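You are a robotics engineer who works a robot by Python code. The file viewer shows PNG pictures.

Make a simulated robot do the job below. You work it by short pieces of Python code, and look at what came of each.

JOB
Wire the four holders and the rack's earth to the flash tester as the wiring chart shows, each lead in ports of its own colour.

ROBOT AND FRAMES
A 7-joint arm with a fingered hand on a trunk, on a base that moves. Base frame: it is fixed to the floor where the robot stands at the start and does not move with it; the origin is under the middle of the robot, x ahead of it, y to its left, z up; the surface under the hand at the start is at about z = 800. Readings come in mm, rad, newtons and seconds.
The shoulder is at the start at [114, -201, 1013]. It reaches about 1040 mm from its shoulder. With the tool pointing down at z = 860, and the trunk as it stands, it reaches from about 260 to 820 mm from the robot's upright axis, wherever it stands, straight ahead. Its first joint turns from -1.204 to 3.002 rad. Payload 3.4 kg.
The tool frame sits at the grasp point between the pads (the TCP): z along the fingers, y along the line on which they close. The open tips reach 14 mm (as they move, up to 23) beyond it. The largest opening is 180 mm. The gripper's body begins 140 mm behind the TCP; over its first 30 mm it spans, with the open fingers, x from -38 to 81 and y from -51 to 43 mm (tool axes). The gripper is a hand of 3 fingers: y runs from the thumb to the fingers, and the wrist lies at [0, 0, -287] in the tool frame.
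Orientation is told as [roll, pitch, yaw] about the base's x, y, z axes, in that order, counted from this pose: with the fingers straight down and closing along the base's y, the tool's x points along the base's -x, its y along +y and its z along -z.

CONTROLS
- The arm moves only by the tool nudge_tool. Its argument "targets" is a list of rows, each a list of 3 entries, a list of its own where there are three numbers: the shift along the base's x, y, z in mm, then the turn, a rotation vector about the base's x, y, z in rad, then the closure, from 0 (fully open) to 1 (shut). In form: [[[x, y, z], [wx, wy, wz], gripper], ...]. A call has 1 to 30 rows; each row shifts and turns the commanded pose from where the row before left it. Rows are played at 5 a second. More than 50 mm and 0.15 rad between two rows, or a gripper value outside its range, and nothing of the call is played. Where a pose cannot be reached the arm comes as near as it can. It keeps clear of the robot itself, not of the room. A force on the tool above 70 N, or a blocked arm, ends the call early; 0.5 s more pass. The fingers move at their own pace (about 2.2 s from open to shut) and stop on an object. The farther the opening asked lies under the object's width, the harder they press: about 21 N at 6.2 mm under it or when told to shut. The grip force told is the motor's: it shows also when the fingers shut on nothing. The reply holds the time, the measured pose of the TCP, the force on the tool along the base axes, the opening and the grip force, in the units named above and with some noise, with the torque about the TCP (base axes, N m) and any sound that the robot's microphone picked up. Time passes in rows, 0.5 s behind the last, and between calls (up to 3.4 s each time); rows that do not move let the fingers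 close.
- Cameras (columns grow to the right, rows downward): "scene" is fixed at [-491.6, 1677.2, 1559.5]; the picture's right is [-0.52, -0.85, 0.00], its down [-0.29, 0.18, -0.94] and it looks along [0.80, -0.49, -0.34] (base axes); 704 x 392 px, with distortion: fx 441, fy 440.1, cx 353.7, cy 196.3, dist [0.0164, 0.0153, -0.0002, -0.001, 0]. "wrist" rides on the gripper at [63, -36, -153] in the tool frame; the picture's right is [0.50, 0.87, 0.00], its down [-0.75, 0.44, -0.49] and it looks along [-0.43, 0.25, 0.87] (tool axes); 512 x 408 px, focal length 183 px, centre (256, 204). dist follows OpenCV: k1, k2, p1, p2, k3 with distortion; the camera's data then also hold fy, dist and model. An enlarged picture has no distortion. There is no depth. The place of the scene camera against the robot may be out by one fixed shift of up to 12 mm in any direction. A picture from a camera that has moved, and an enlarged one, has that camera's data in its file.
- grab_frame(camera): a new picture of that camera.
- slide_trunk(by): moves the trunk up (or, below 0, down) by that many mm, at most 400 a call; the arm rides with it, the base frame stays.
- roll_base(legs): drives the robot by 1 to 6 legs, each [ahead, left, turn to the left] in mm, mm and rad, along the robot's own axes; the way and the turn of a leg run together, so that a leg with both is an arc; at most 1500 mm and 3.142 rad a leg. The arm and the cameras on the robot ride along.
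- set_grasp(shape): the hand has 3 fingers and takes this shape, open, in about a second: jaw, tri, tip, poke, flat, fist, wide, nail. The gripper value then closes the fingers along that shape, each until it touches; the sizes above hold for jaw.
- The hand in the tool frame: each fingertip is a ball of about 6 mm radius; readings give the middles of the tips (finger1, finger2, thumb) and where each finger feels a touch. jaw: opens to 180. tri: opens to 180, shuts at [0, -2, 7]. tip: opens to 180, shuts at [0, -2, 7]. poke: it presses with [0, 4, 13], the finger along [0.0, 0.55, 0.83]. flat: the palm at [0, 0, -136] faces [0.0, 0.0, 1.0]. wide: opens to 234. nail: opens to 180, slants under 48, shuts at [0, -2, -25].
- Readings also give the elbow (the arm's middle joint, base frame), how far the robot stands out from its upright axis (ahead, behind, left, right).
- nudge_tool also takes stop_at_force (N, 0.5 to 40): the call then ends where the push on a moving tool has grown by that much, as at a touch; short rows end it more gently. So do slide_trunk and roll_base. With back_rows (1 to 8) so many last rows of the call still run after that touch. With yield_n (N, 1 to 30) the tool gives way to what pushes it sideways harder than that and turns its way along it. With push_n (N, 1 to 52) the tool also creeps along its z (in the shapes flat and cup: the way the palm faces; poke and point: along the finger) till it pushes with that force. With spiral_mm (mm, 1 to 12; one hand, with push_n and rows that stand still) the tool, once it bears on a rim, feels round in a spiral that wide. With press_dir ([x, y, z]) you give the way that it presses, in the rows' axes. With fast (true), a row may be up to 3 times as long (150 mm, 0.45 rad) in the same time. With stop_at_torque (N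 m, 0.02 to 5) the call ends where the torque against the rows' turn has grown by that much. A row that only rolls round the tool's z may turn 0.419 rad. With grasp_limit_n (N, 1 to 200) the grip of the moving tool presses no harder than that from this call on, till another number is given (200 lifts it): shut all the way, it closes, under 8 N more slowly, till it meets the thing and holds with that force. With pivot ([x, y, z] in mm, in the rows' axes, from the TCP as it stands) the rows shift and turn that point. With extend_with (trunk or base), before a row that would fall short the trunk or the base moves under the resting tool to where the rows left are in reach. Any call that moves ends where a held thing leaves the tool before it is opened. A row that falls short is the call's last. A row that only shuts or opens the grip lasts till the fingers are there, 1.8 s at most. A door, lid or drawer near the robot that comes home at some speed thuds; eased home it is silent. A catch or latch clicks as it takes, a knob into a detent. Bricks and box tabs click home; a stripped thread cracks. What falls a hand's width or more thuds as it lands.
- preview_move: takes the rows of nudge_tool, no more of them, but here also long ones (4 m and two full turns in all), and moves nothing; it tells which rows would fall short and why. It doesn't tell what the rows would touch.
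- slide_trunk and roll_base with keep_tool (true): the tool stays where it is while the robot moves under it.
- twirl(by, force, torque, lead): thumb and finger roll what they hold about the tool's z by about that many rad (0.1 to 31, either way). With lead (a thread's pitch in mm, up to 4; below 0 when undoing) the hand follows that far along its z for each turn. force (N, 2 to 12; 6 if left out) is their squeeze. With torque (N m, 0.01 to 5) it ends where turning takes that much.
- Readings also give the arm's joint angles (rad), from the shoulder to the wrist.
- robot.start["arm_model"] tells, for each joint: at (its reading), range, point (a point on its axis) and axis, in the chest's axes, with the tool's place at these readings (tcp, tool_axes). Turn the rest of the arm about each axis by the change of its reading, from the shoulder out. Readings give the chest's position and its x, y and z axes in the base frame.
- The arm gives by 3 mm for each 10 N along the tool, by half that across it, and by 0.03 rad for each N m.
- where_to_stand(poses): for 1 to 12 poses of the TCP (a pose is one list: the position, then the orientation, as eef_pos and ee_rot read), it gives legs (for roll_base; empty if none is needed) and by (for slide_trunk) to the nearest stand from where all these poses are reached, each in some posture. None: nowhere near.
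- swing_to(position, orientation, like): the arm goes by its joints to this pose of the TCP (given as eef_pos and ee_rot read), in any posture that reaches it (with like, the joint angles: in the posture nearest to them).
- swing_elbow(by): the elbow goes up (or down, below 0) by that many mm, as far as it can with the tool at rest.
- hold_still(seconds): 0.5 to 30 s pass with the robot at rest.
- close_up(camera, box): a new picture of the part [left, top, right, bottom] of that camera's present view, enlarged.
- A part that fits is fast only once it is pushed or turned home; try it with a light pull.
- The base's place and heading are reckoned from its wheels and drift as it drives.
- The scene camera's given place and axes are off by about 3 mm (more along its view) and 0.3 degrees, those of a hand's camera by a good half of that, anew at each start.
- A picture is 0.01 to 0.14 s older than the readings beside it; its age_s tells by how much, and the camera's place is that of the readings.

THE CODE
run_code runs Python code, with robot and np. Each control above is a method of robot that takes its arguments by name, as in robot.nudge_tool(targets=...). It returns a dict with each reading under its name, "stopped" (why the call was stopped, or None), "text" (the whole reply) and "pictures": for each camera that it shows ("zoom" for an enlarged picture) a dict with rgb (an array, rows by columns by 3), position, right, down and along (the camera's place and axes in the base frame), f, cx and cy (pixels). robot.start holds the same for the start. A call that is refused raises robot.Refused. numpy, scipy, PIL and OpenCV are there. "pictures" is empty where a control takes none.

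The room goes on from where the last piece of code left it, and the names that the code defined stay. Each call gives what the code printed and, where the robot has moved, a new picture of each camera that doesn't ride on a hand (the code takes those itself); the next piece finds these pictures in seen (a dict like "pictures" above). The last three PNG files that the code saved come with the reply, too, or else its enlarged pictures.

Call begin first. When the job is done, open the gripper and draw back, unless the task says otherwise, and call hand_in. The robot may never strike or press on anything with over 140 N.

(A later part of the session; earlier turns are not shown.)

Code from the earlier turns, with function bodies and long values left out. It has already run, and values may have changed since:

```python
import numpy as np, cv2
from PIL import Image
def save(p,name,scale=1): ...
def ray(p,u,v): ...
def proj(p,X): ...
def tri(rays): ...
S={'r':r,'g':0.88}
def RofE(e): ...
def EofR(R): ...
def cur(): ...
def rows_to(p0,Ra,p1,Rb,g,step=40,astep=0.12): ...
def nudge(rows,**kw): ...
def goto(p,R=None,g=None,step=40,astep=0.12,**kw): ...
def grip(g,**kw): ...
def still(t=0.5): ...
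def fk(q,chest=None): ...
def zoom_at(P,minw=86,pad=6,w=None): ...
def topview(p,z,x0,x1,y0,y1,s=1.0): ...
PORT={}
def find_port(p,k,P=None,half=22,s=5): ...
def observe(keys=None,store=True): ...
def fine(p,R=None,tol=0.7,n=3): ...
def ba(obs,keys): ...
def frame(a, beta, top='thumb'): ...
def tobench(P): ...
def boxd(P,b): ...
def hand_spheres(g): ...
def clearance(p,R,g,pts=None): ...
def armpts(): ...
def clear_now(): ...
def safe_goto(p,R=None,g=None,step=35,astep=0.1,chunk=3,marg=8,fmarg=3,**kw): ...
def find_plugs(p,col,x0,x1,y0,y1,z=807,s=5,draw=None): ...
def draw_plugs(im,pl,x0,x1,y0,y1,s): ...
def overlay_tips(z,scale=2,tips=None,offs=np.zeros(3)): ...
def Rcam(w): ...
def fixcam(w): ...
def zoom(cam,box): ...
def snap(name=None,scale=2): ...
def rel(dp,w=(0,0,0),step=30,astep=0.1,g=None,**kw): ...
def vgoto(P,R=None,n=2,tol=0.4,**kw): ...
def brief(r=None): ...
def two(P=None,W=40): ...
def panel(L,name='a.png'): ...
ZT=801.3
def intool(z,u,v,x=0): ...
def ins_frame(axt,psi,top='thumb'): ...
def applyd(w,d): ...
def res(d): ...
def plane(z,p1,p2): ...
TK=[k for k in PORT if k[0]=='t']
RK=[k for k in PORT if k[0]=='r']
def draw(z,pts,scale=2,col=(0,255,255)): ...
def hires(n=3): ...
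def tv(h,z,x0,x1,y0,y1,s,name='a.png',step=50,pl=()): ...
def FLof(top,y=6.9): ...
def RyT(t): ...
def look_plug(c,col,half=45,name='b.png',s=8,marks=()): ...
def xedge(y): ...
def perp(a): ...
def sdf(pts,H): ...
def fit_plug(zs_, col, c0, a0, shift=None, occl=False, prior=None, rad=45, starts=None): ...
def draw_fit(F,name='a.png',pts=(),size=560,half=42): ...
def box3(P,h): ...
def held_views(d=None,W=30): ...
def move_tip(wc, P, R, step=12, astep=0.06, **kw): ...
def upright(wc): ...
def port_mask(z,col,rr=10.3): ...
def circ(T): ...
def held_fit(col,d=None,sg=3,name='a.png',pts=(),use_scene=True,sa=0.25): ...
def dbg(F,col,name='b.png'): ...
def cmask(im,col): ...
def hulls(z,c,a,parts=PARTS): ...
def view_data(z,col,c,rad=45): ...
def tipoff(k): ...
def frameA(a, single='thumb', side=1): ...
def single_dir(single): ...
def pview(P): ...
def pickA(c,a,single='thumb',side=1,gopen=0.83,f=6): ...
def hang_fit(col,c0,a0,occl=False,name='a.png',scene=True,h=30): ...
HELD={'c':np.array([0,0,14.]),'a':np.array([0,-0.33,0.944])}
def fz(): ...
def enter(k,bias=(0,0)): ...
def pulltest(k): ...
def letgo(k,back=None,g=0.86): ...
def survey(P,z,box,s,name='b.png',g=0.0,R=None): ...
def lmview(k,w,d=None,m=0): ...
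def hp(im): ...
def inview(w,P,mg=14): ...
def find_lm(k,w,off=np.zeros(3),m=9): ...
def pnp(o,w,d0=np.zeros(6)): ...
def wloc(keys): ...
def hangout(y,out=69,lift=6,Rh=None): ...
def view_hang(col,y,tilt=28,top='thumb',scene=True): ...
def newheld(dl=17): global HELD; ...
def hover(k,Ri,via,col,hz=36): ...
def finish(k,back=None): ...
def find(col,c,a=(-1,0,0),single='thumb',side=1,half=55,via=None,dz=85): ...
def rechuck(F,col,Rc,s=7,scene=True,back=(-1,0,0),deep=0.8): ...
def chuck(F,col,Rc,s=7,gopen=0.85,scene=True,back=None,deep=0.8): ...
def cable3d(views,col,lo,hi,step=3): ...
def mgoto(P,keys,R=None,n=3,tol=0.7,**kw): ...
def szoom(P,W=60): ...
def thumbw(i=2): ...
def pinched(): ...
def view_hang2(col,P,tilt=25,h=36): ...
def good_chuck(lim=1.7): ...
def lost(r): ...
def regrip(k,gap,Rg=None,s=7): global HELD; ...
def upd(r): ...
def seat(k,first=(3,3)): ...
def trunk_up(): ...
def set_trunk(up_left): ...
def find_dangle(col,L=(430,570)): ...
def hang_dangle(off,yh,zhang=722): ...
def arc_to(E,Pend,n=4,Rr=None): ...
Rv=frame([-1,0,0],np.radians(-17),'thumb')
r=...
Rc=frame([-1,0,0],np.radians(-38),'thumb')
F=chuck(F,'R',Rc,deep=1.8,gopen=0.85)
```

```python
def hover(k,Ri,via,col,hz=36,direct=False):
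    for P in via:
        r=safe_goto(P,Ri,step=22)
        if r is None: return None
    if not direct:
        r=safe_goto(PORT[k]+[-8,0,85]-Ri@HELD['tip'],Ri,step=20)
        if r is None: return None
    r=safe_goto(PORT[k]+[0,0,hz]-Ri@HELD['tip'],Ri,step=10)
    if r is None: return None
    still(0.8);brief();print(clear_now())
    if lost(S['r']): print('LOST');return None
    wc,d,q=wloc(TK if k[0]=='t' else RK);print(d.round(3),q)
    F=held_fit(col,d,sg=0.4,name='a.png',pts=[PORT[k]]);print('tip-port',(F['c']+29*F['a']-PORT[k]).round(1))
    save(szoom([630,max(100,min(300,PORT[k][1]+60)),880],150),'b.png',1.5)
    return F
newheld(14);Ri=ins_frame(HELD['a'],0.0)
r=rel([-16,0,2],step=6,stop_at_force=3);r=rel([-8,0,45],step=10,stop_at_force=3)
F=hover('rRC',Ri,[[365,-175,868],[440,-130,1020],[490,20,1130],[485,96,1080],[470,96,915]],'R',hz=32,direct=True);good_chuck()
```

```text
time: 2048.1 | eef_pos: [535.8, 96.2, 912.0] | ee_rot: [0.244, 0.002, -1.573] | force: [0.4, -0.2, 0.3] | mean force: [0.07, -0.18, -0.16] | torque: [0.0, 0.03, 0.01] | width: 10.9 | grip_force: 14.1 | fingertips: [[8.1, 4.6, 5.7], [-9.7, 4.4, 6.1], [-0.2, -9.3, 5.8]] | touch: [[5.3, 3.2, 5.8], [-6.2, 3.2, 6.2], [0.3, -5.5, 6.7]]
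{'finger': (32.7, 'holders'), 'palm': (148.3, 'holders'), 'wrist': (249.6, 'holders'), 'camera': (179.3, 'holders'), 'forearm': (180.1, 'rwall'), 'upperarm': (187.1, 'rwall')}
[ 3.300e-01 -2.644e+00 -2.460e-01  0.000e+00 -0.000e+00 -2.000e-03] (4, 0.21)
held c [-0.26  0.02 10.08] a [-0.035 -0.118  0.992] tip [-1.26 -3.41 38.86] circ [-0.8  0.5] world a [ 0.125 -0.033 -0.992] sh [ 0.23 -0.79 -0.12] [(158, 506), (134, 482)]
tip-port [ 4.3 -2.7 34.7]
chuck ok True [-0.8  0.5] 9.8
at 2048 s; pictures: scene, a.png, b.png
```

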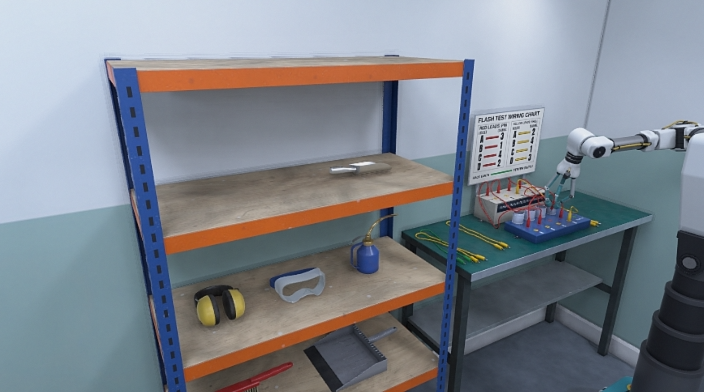

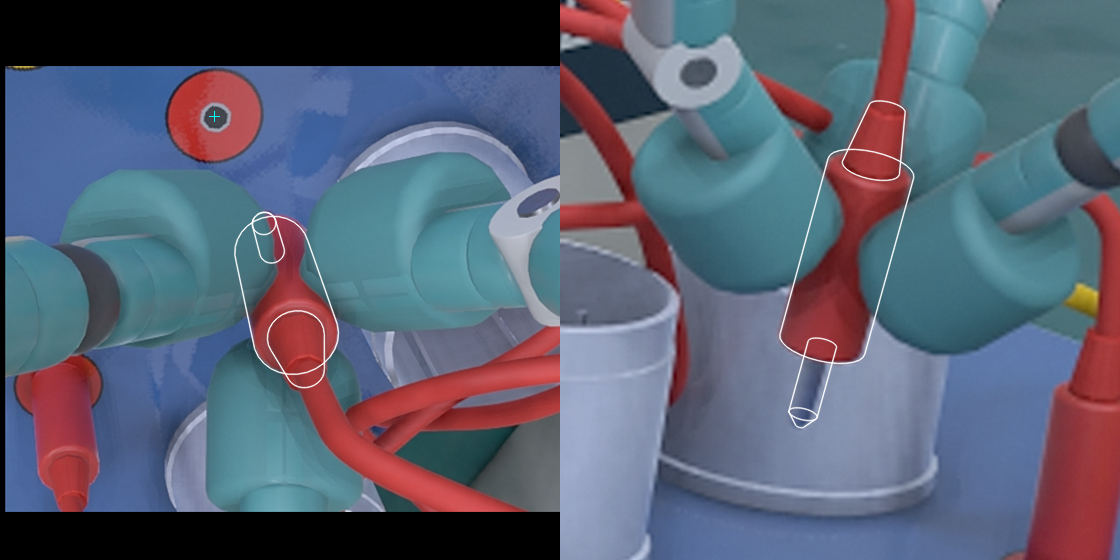

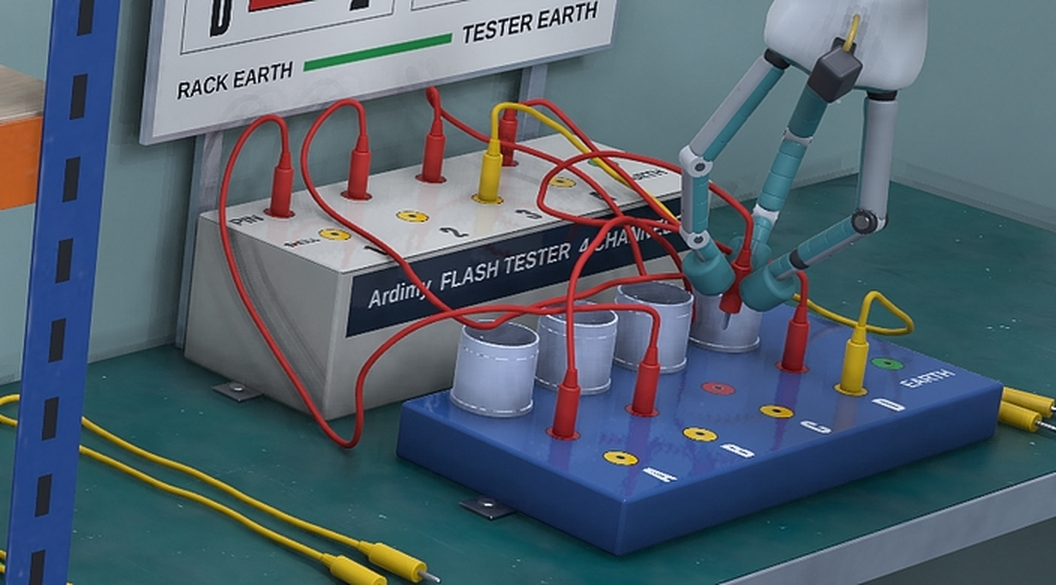

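```python
R_=ins_frame(HELD['a'],0.0);print(clearance(PORT['rRC']+[0,0,-16]-R_@HELD['tip'],R_,0.86))
ok=finish('rRC');print(clear_now())
```

```text
{'finger': (-5.6, 'holders'), 'palm': (97.2, 'holders'), 'wrist': (197.3, 'holders'), 'camera': (124.7, 'holders')}
hover [0.18 0.09 2.9 ] (3, 0.17) tilt 7.4
STOP: stopped in row 10: the force on the tool changed by as much as was ask
enter [ 0.32 -0.59 -5.91] (3, 0.22) f 1.0
NOTE: heard: snap
seat [(-6.1, 3.8, 1.3), (-9.2, 4.6, 1.3), (-10.2, 7.0, 1.3), (-11.0, 8.7, 1.0), (-11.4, 10.6, 1.0), (-12.3, 12.4, 1.0), (-16.1, 9.9, 2.3), (-16.4, 13.0, 1.4)] [  0.8   0.3 -16.4]
time: 2067.4 | eef_pos: [539.2, 98.1, 861.9] | ee_rot: [0.126, 0.036, -1.573] | force: [-2.3, -0.5, 13.4] | mean force: [-3.18, -0.99, 12.96] | torque: [-0.04, 0.02, 0.0] | width: 11.6 | grip_force: 13.4 | fingertips: [[8.1, 4.6, 5.7], [-9.3, 4.5, 6.3], [-0.2, -7.8, 4.9]] | touch: [[5.6, 4.0, 6.2], [-6.0, 3.9, 5.4], [0.2, -4.5, 6.0]]
pull [8.6, 2.6, 1.1, -1.8, -3.9] [  0.8   0.2 -14.7]
holds True
{'finger': (86.3, 'holders'), 'palm': (195.5, 'holders'), 'wrist': (275.0, 'chart'), 'camera': (233.8, 'holders'), 'forearm': (159.6, 'rwall'), 'upperarm': (166.6, 'rwall')}
at 2083 s; pictures: scene, a.png, b.png
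```

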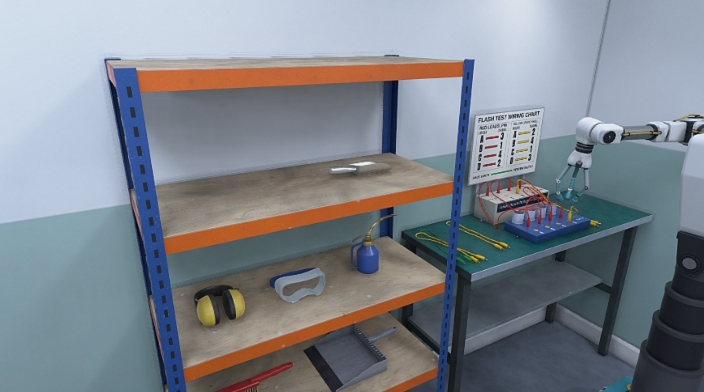

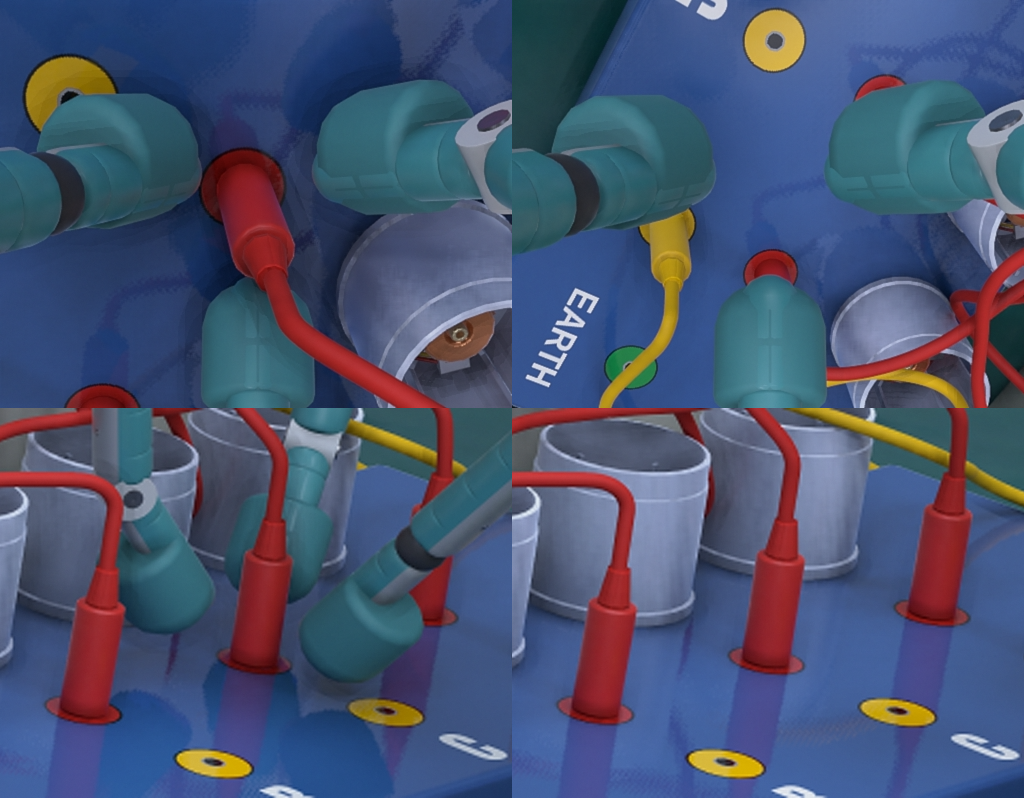

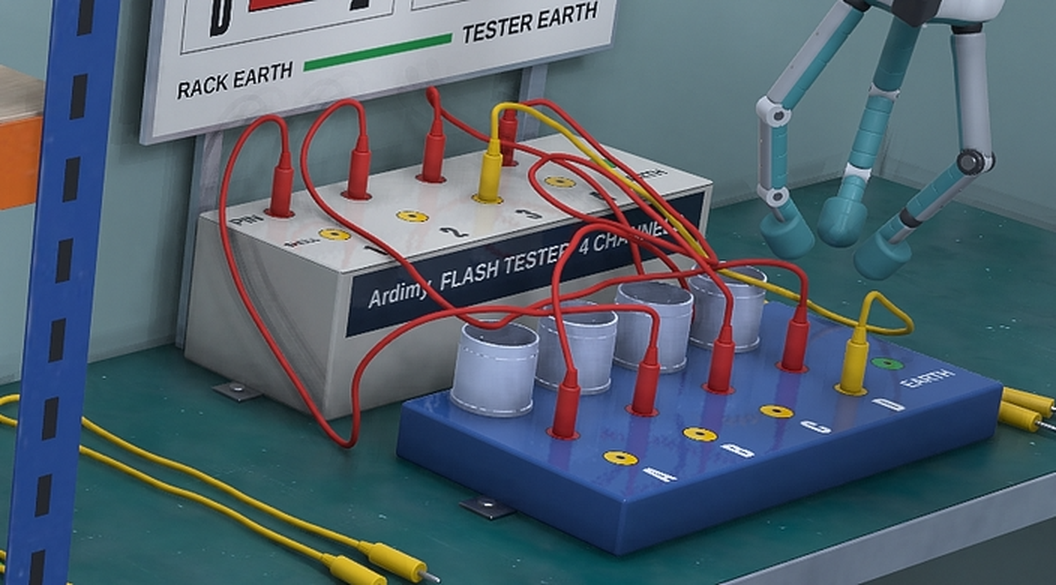

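```python
Rs=frame([-1,0,0],np.radians(-12),'thumb')
safe_goto([480,60,1070],Rs,g=0.3)
h=survey([700,-70,1080],903,(600,830,-110,270),2.6,'a.png',g=0.0,R=Rs)
V=[zoom_at(box3(np.array([725,0,930.]),75))]
safe_goto([660,60,1080],Rs);still(0.6);V.append(zoom_at(box3(np.array([725,0,930.]),75)))
safe_goto([690,-160,1060],Rs);still(0.6);V.append(zoom_at(box3(np.array([725,0,930.]),75)))
V.append(szoom([725,0,930],60))
ims=[cv2.resize(np.ascontiguousarray(v['rgb']).astype(np.uint8),(512,408)) for v in V]
Image.fromarray(np.vstack([np.hstack(ims[:2]),np.hstack(ims[2:])])).save('b.png')
```

```text
at 2094 s; pictures: scene, a.png, b.png
```

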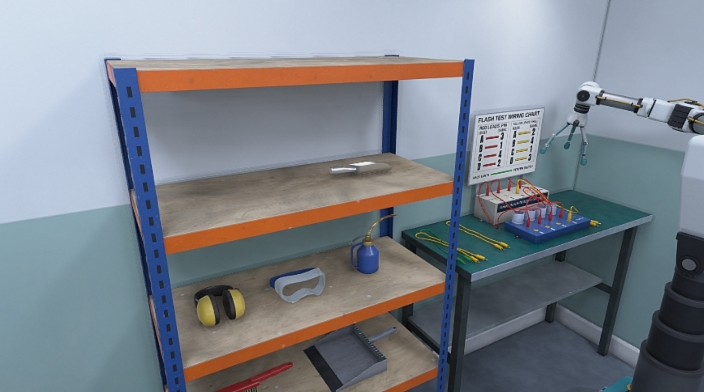

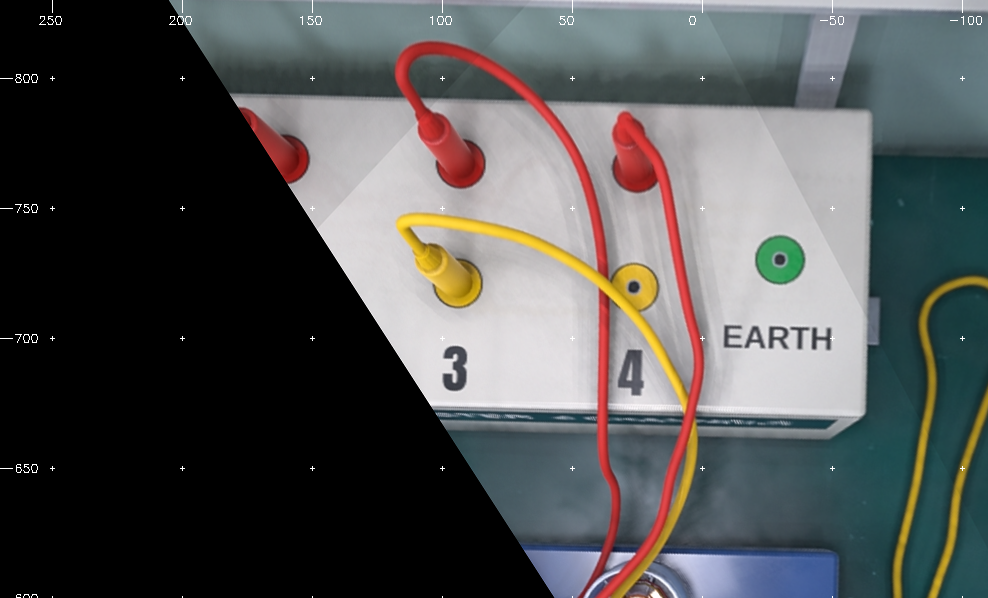

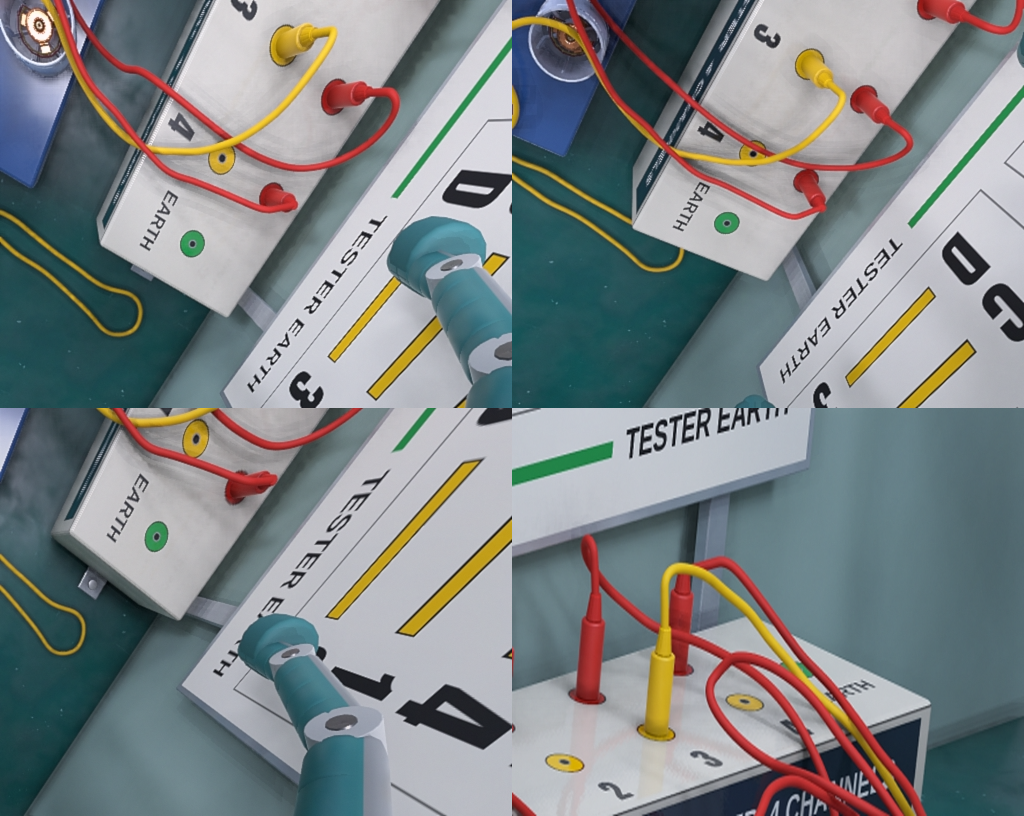

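```python
for col in 'RY':
    Q=cable3d([V[0],V[1]] ,col,[670,-25,905],[770,70,985],step=1.5)
    Q4=cable3d([V[0],V[1],V[3]] ,col,[670,-25,905],[770,70,985],step=1.5)
    print(col,len(Q),len(Q4))
    from scipy.cluster.hierarchy import fclusterdata
    for x in range(680,765,12):
        q=Q4[abs(Q4[:,0]-x)<1.0]
        if len(q)>1:
            lab=fclusterdata(q,3,criterion='distance',method='single')
            print(x,[(q[lab==l].mean(0).round(0)[1:].tolist(),int((lab==l).sum())) for l in set(lab)])
print(PORT['tY4'])
```

```text
R 7031 3106
680 [([37.0, 912.0], 11), ([2.0, 913.0], 11), ([4.0, 905.0], 1)]
692 [([37.0, 916.0], 9), ([0.0, 907.0], 2), ([2.0, 918.0], 10)]
704 [([36.0, 921.0], 10), ([2.0, 912.0], 2), ([5.0, 923.0], 11)]
716 [([7.0, 931.0], 10)]
728 [([10.0, 939.0], 11), ([36.0, 914.0], 3)]
740 [([38.0, 922.0], 9), ([36.0, 953.0], 9), ([12.0, 946.0], 11)]
752 [([16.0, 947.0], 12), ([28.0, 948.0], 3), ([41.0, 930.0], 58), ([28.0, 922.0], 24)]
764 [([25.0, 923.0], 170), ([47.0, 924.0], 10)]
Y 3018 805
680 [([9.0, 912.0], 13)]
692 [([16.0, 919.0], 8)]
704 [([25.0, 930.0], 22)]
716 [([43.0, 946.0], 29), ([36.0, 907.0], 6), ([24.0, 906.0], 11)]
[720.03731286  23.59396839 902.81427318]
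at 2094 s; pictures: none, as the robot has not moved
```

```python
pl=find('Y',[464,-116],a=(-0.98,-0.17,0),single='thumb',side=1,via=[[520,-170,1020]])
```

```text
{'finger': (51.9, 'rack'), 'palm': (170.0, 'holders'), 'wrist': (248.6, 'chart'), 'camera': (209.3, 'rack'), 'forearm': (98.6, 'rwall'), 'upperarm': (105.6, 'rwall')} [1.421, 1.182, -1.58, 1.965, 1.442, -1.438, -0.953]
[([471.3, -114.1, 807.3], [-0.965, -0.263, 0.0]), ([463.7, -88.2, 807.3], [-0.999, -0.044, 0.0])]
at 2104 s; pictures: scene, a.png
```

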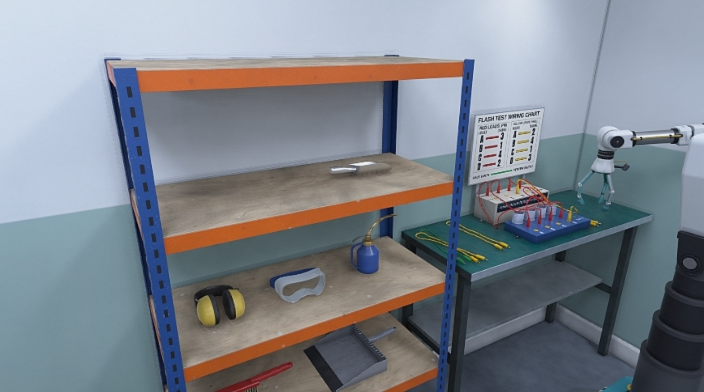

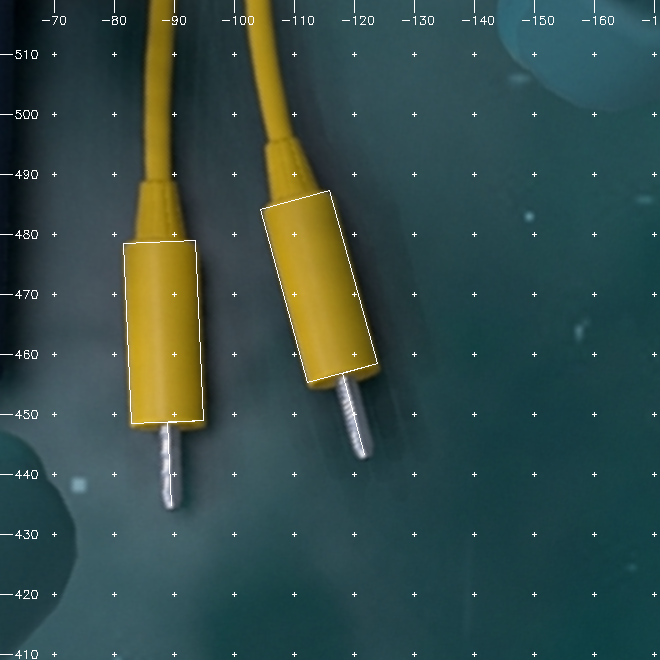

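```python
c,a=pl[0]
Ra=pickA(c,a,'thumb',1)
L=[two()]
if pinched():
    r=rel([-2,-1,6],step=3)
    r=rel([-75,-25,0],step=7);brief()
    L.append(two())
panel(L,'a.png');save(szoom([480,-120,810],100),'b.png',1.5);snap('c.png')
```

```text
plan {'finger': (1.8, 'rack'), 'palm': (97.5, 'rack'), 'wrist': (190.6, 'holders'), 'camera': (148.1, 'rack')}
aim [-0.   1.2 16.6]
STOP: stopped in row 12: the force on the tool changed by as much as was ask
down [-0.7  0.4  1. ]
time: 2114.4 | eef_pos: [470.9, -109.0, 815.1] | ee_rot: [-0.007, 0.003, 0.267] | force: [0.2, 0.2, 0.2] | mean force: [-0.06, 0.05, 0.33] | torque: [0.01, 0.02, -0.01] | width: 14.4 | grip_force: 6.2 | fingertips: [[6.4, 4.5, 5.3], [-5.3, 5.3, 6.5], [-0.2, -14.9, 7.1]] | touch: [[4.9, 2.1, 6.7], [-5.2, 0.7, 6.7], [0.1, -11.3, 7.2]]
pinch reach 14.9
time: 2119.4 | eef_pos: [393.2, -134.6, 820.0] | ee_rot: [-0.007, 0.003, 0.267] | force: [-0.4, 0.3, 0.6] | torque: [-0.02, 0.01, -0.04] | width: 13.7 | grip_force: 6.1 | fingertips: [[4.7, 4.7, 5.2], [-5.2, 4.4, 5.4], [-0.2, -14.9, 7.1]] | touch: [[3.2, 2.0, 7.2], [-2.8, 2.1, 6.2], [0.6, -10.4, 7.8]]
at 2119 s; pictures: scene, a.png, b.png, c.png
```

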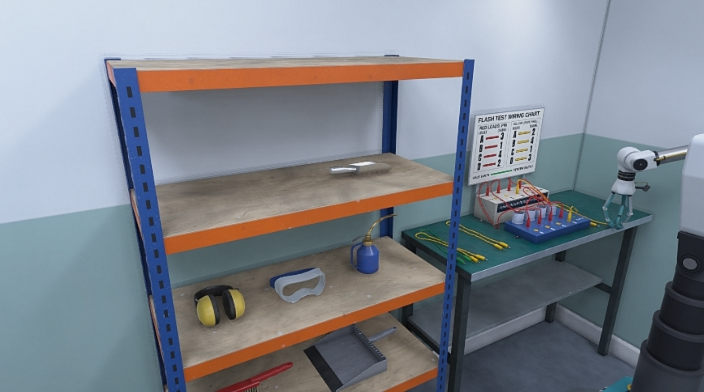

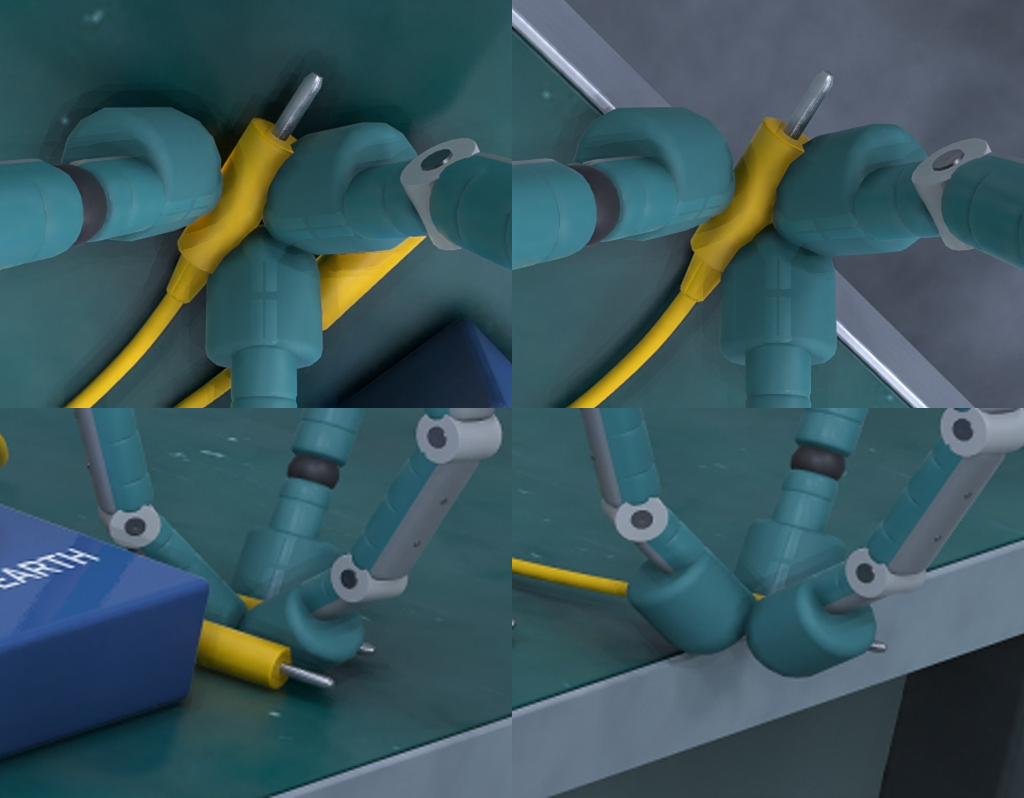

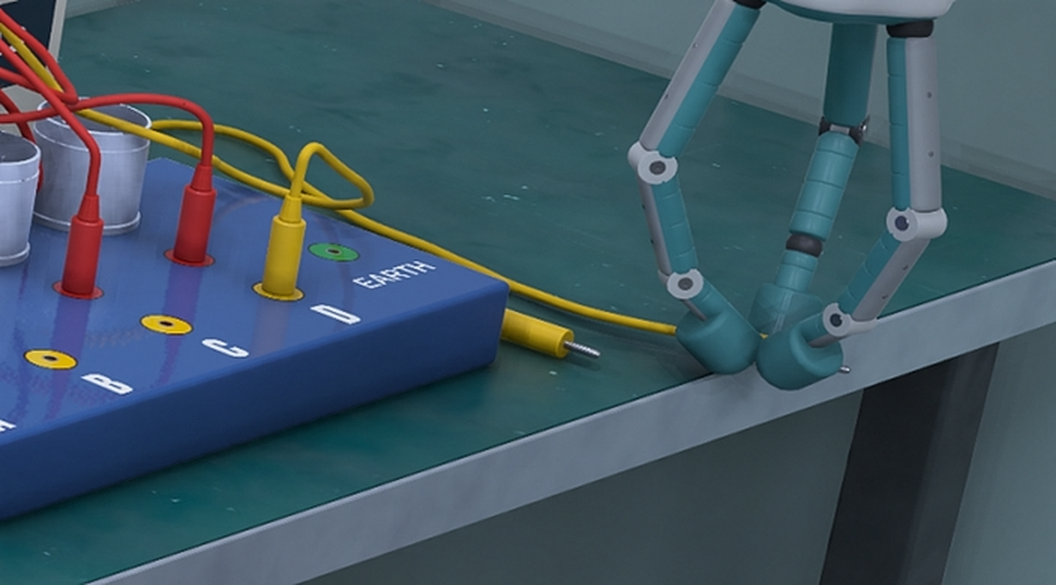

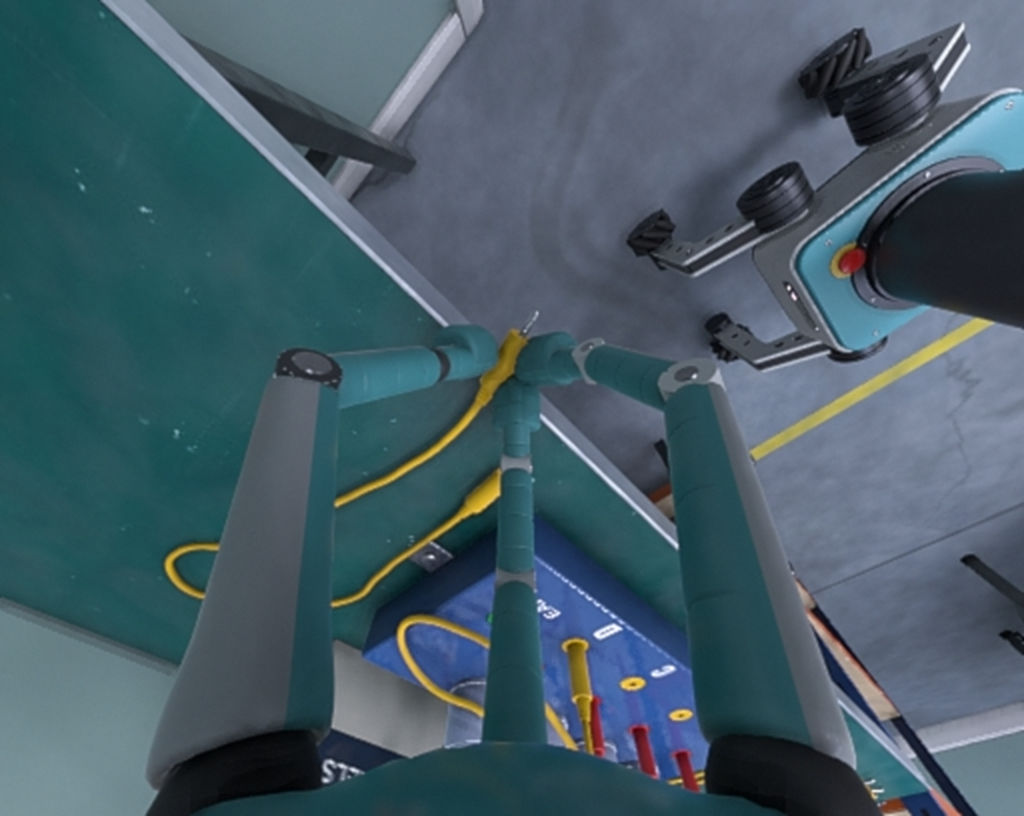

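```python
yh=-145
ok=hangout(yh,out=66,lift=5,Rh=frameA([-1,-0.1,0],'thumb',1))
save(szoom([480,-120,790],100),'b.png',1.5)
r=safe_goto([325,-150,855],frame([-1,0,0],0.0,'thumb'),g=0.6)
if r is not None: F=view_hang2('Y',[375,-148,735],tilt=22)
```

```text
time: 2122.1 | eef_pos: [358.5, -140.4, 822.2] | ee_rot: [0.002, 0.0, 0.105] | force: [1.1, 0.5, -0.5] | torque: [0.0, -0.02, -0.02] | width: 13.7 | grip_force: 6.4 | fingertips: [[4.7, 4.7, 5.2], [-5.2, 4.4, 5.4], [-0.2, -14.9, 7.1]] | touch: [[2.6, 2.5, 5.5], [-3.3, 2.4, 6.9], [-0.4, -10.3, 7.5]]
{'finger': (42.9, 'table'), 'palm': (151.9, 'table'), 'wrist': (240.7, 'rwall'), 'camera': (189.9, 'table'), 'forearm': (52.6, 'rwall'), 'upperarm': (59.6, 'rwall')} [0.955, 1.679, -1.787, 2.389, 0.469, -0.782, 1.196]
hang [ 372.1 -132.9  737.7] [-0.253  0.082 -0.964] [ 1.1 -2.1 -0.1] [(211, 280), (344, 431)]
at 2144 s; pictures: scene, b.png, a.png
```

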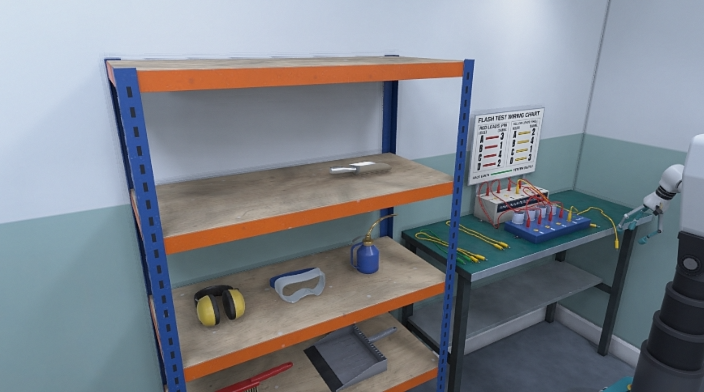

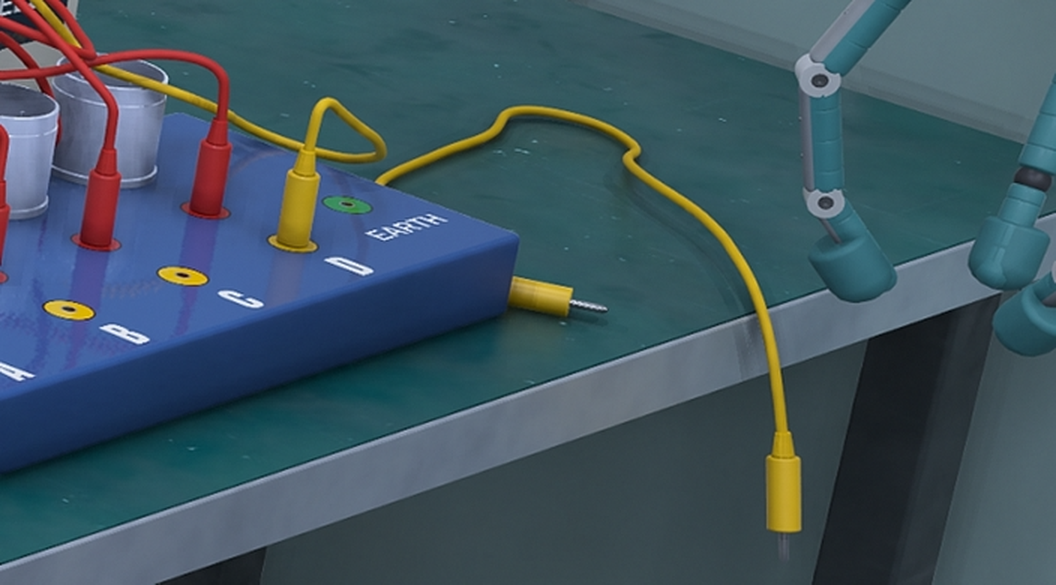

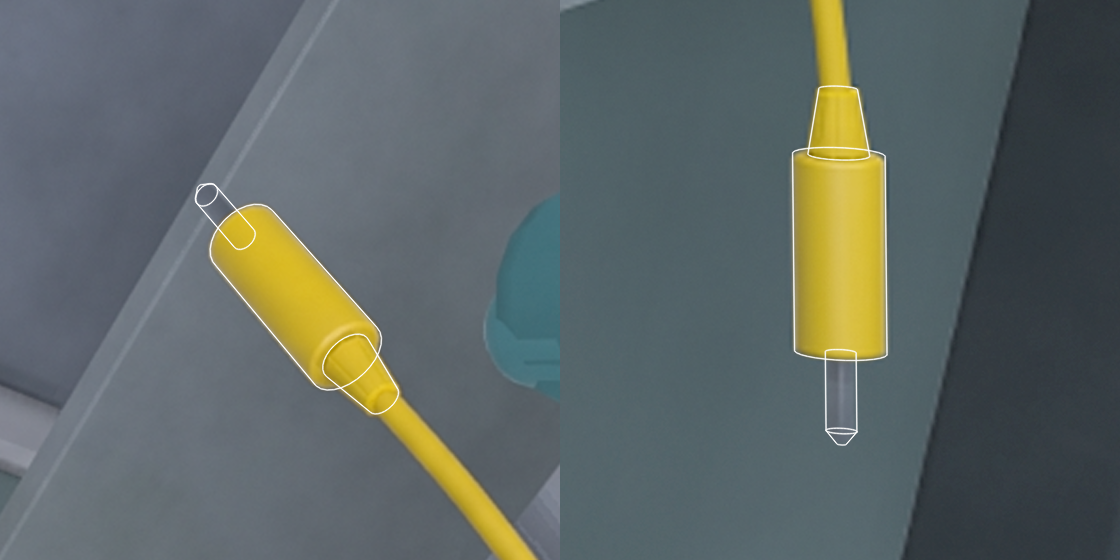

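```python
Rc=frame([-1,0,0],np.radians(-17),'thumb')
F=chuck(F,'Y',Rc,deep=2.0);print(clear_now(),S['r']['joint angles'])
```

```text
plan {'finger': (5.3, 'table'), 'palm': (81.6, 'table'), 'wrist': (180.0, 'table'), 'camera': (122.0, 'table')}
hang [ 373.1 -134.4  735.4] [-0.26   0.09  -0.961] [ 1.8 -3.4 -0.1] [(221, 338), (119, 174)]
hang [ 372.  -134.8  735.7] [-0.261  0.092 -0.961] [ 0.4 -3.4 -0.2] [(230, 350), (338, 424)]
at [ 0.  -0.7 -0.2]
time: 2158.7 | eef_pos: [373.7, -136.7, 750.0] | ee_rot: [0.298, -0.001, -1.57] | force: [-1.6, 0.3, -0.3] | mean force: [0.13, -0.1, -0.11] | torque: [0.04, 0.02, 0.03] | width: 9.5 | grip_force: 13.3 | fingertips: [[10.7, 6.3, 6.7], [-7.3, 4.6, 7.0], [-0.2, -7.4, 6.4]] | touch: [[6.8, 5.8, 7.0], [-4.0, 4.6, 5.9], [1.2, -3.6, 7.1]]
chuck ok False [2. 2.] 9.7
hang [ 374.1 -134.5  733.3] [-0.225  0.092 -0.97 ] [ 1.3 -4.  -0.1] [(215, 336), (331, 423)]
at [-0.   0.3 -0.3]
time: 2166.0 | eef_pos: [374.7, -137.1, 746.1] | ee_rot: [0.295, -0.004, -1.568] | force: [-1.0, 0.7, 0.9] | mean force: [0.03, -0.44, -0.06] | torque: [-0.01, 0.01, -0.02] | width: 8.7 | grip_force: 14.2 | fingertips: [[8.3, 6.2, 6.6], [-9.7, 5.3, 7.6], [-0.2, -7.2, 6.9]] | touch: [[4.8, 4.0, 6.6], [-5.7, 3.8, 6.1], [-0.2, -4.2, 6.9]]
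chuck ok False [-0.5  2.4] 9.6
hang [ 373.6 -135.2  735.4] [-0.226  0.084 -0.97 ] [ 0.7 -2.3 -0.2] [(222, 347), (331, 424)]
at [-1.6 -1.7  1.1]
time: 2175.0 | eef_pos: [373.2, -139.1, 749.8] | ee_rot: [0.297, -0.005, -1.571] | force: [-0.8, 0.8, -0.2] | mean force: [0.08, -0.34, -0.18] | torque: [-0.01, -0.02, -0.01] | width: 10.4 | grip_force: 14.0 | fingertips: [[10.1, 5.5, 7.1], [-8.1, 3.5, 7.6], [-0.3, -8.0, 6.3]] | touch: [[6.9, 3.7, 7.0], [-4.7, 4.0, 5.4], [0.4, -4.8, 7.2]]
chuck ok True [1.3 1.5] 9.6
{'finger': (7.5, 'table'), 'palm': (79.6, 'table'), 'wrist': (178.2, 'table'), 'camera': (119.8, 'table'), 'forearm': (59.3, 'rwall'), 'upperarm': (66.3, 'rwall')} [0.941, 1.47, -1.728, 2.208, 0.632, -0.845, 1.126]
at 2175 s; pictures: scene, c.png
```

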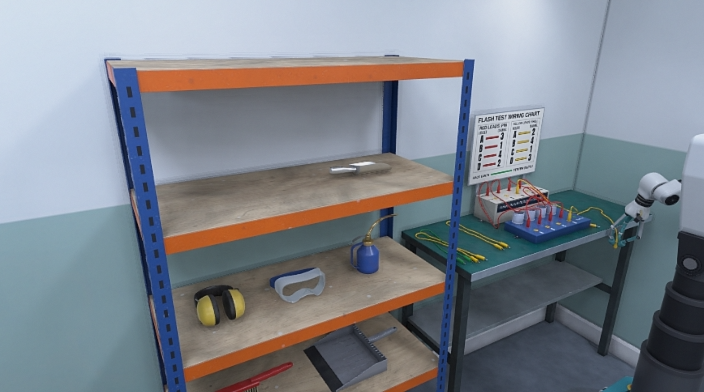

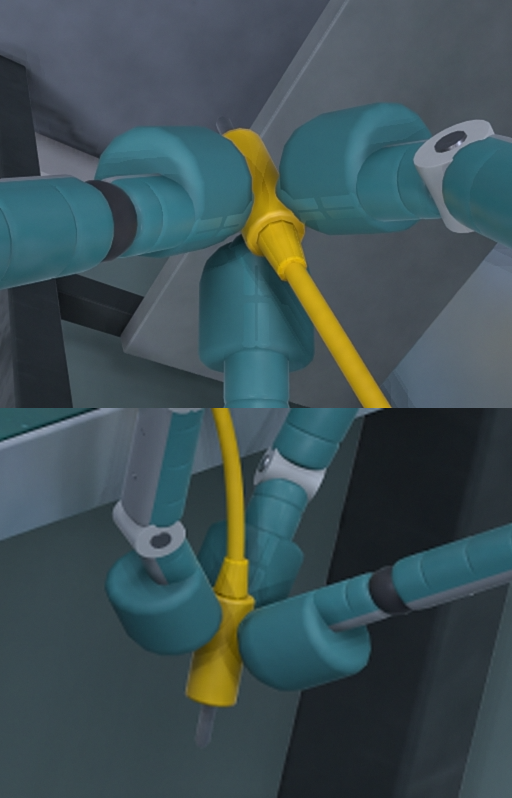

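```python
newheld(15);Ri=ins_frame(HELD['a'],0.0)
r=rel([-12,0,45],step=10,stop_at_force=3)
for P_ in [[355,-145,870],[420,-175,1030],[450,-160,1200]]:
    r=safe_goto(P_,Ri,step=16)
    if r is None: break
if r is not None:
    set_trunk(60)
    r=safe_goto([440,-150,1385],Ri,step=11);still(1.5);good_chuck()
    off=find_dangle('Y')
save(szoom([480,-120,1060],330),'b.png',1.5)
```

```text
chuck ok True [0.6 1.5] 9.9
dangle [ 513. -241.  840.] [  74.  -92. -545.] 1641
at 2212 s; pictures: scene, a.png, b.png
```

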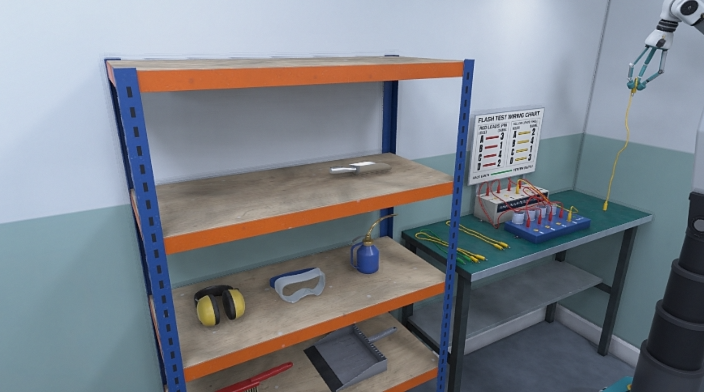

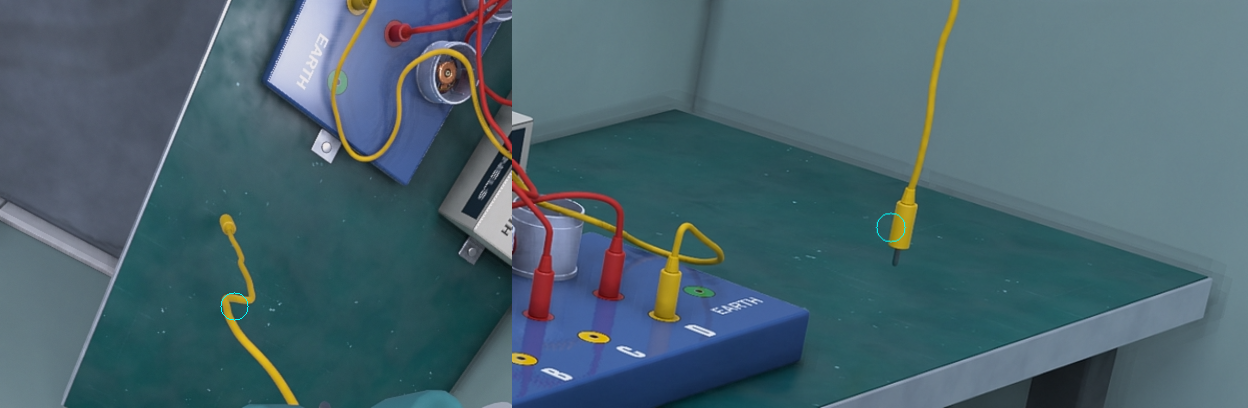

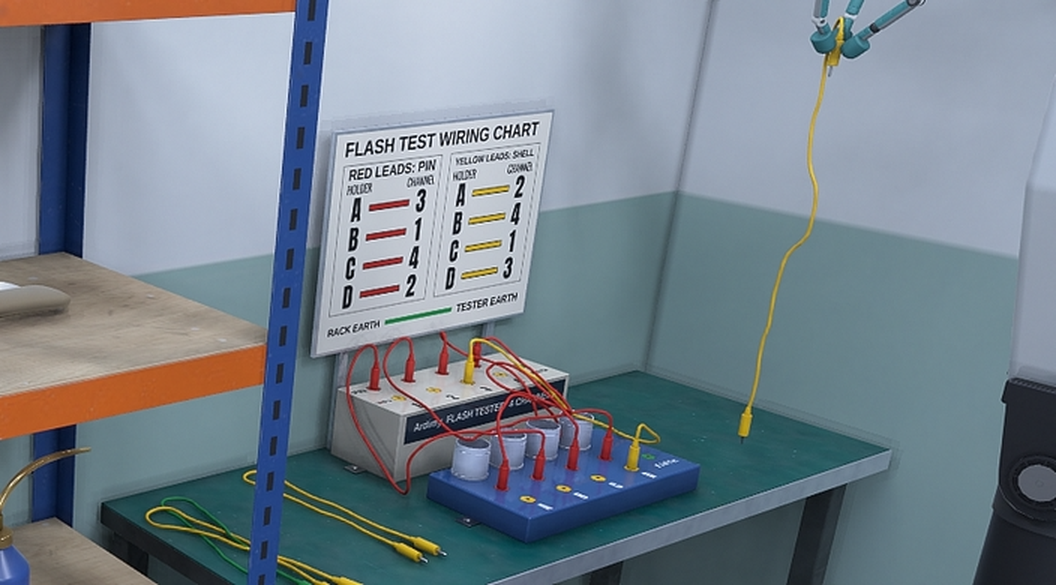

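```python
def find_dangle(col,L=(430,570)):
    p=cur()[0];c=p+[35,0,-(L[0]+L[1])/2]
    zw=zoom_at(box3(c,95));zs=szoom(c,110);S['dv']=(zw,zs)
    Q=cable3d([zw,zs],col,[p[0]-60,p[1]-100,max(p[2]-L[1],ZT+16)],[p[0]+120,p[1]+100,p[2]-L[0]],step=3)
    if len(Q)==0: print('no dangle');return None
    v=proj(zs,Q)[:,1];ppm=zs['f']/((c-zs['position'])@zs['along']);q=Q[v>np.percentile(v,99.5)-26*ppm]
    dist=np.linalg.norm(proj(zw,q)-proj(zw,p),axis=1);P0=q[np.argmax(dist)];q=q[np.linalg.norm(q[:,:2]-P0[:2],axis=1)<22]
    P=np.array([np.median(q[:,0]),np.median(q[:,1]),np.percentile(q[:,2],3)+16])
    ims=[]
    for z in (zw,zs):
        im=np.ascontiguousarray(z['rgb']).astype(np.uint8).copy();uv=proj(z,P);cv2.circle(im,tuple(int(t) for t in uv),14,(0,255,255),1);ims.append(cv2.resize(im,(int(im.shape[1]*408/im.shape[0]),408)))
    Image.fromarray(np.hstack(ims)).save('a.png');print('dangle',P.round(0),(P-p).round(0),len(Q));return P-p
off=find_dangle('Y')
```

```text
dangle [536. -57. 833.] [  98.   92. -552.] 1428
at 2212 s; pictures: a.png
```

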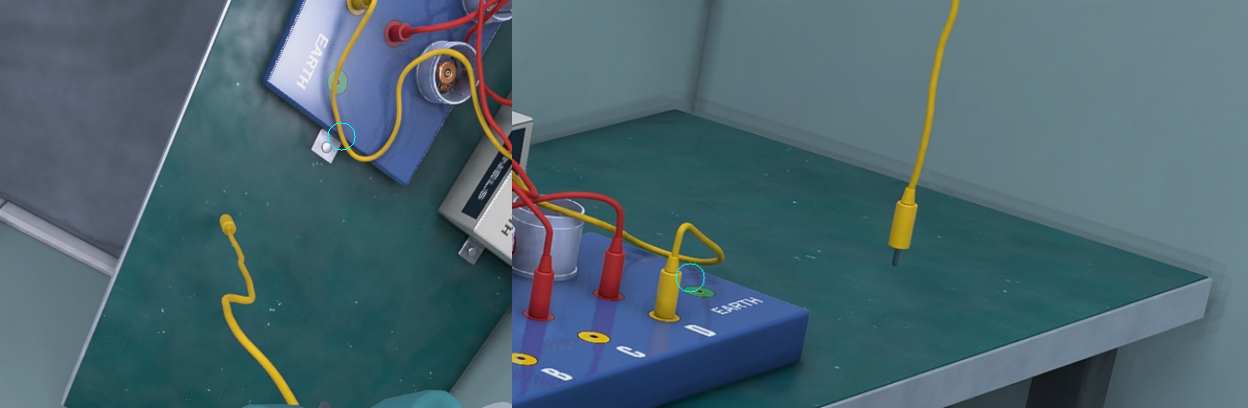

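```python
def man_dangle(uw,us):
    zw,zs=S['dv'];s_=zs['rgb'].shape[0]/408
    P,e=tri([ray(zw,uw[0]*zw['rgb'].shape[0]/408,uw[1]*zw['rgb'].shape[0]/408),ray(zs,(us[0]-512)*s_,us[1]*s_)]);print(P.round(0),np.round(e,1));return P-cur()[0]
off=man_dangle((227,223),(903,227));print(off)
yh=-190
r=hang_dangle(off,yh)
if r is not None: r=arc_to([xedge(yh),yh,801],[720,24,985])
good_chuck();print(cur()[0],clear_now(),trunk_up());still(0.8)
save(szoom([560,-60,940],280),'b.png',1.5)
snap('a.png')
```

```text
[ 468. -170.  870.] [0.2 0.2]
[  29.34740532  -20.69314655 -516.1991979 ]
tgt [ 344. -169. 1362.]
radii 441.0 427.0
chuck ok False [0.7 2.5] 10.1
[ 677.4    8.1 1063.1] {'finger': (101.3, 'chart'), 'palm': (114.3, 'chart'), 'wrist': (141.6, 'chart'), 'camera': (178.2, 'chart'), 'forearm': (152.4, 'chart'), 'upperarm': (218.8, 'rwall')} 170.0
at 2245 s; pictures: scene, b.png, a.png
```

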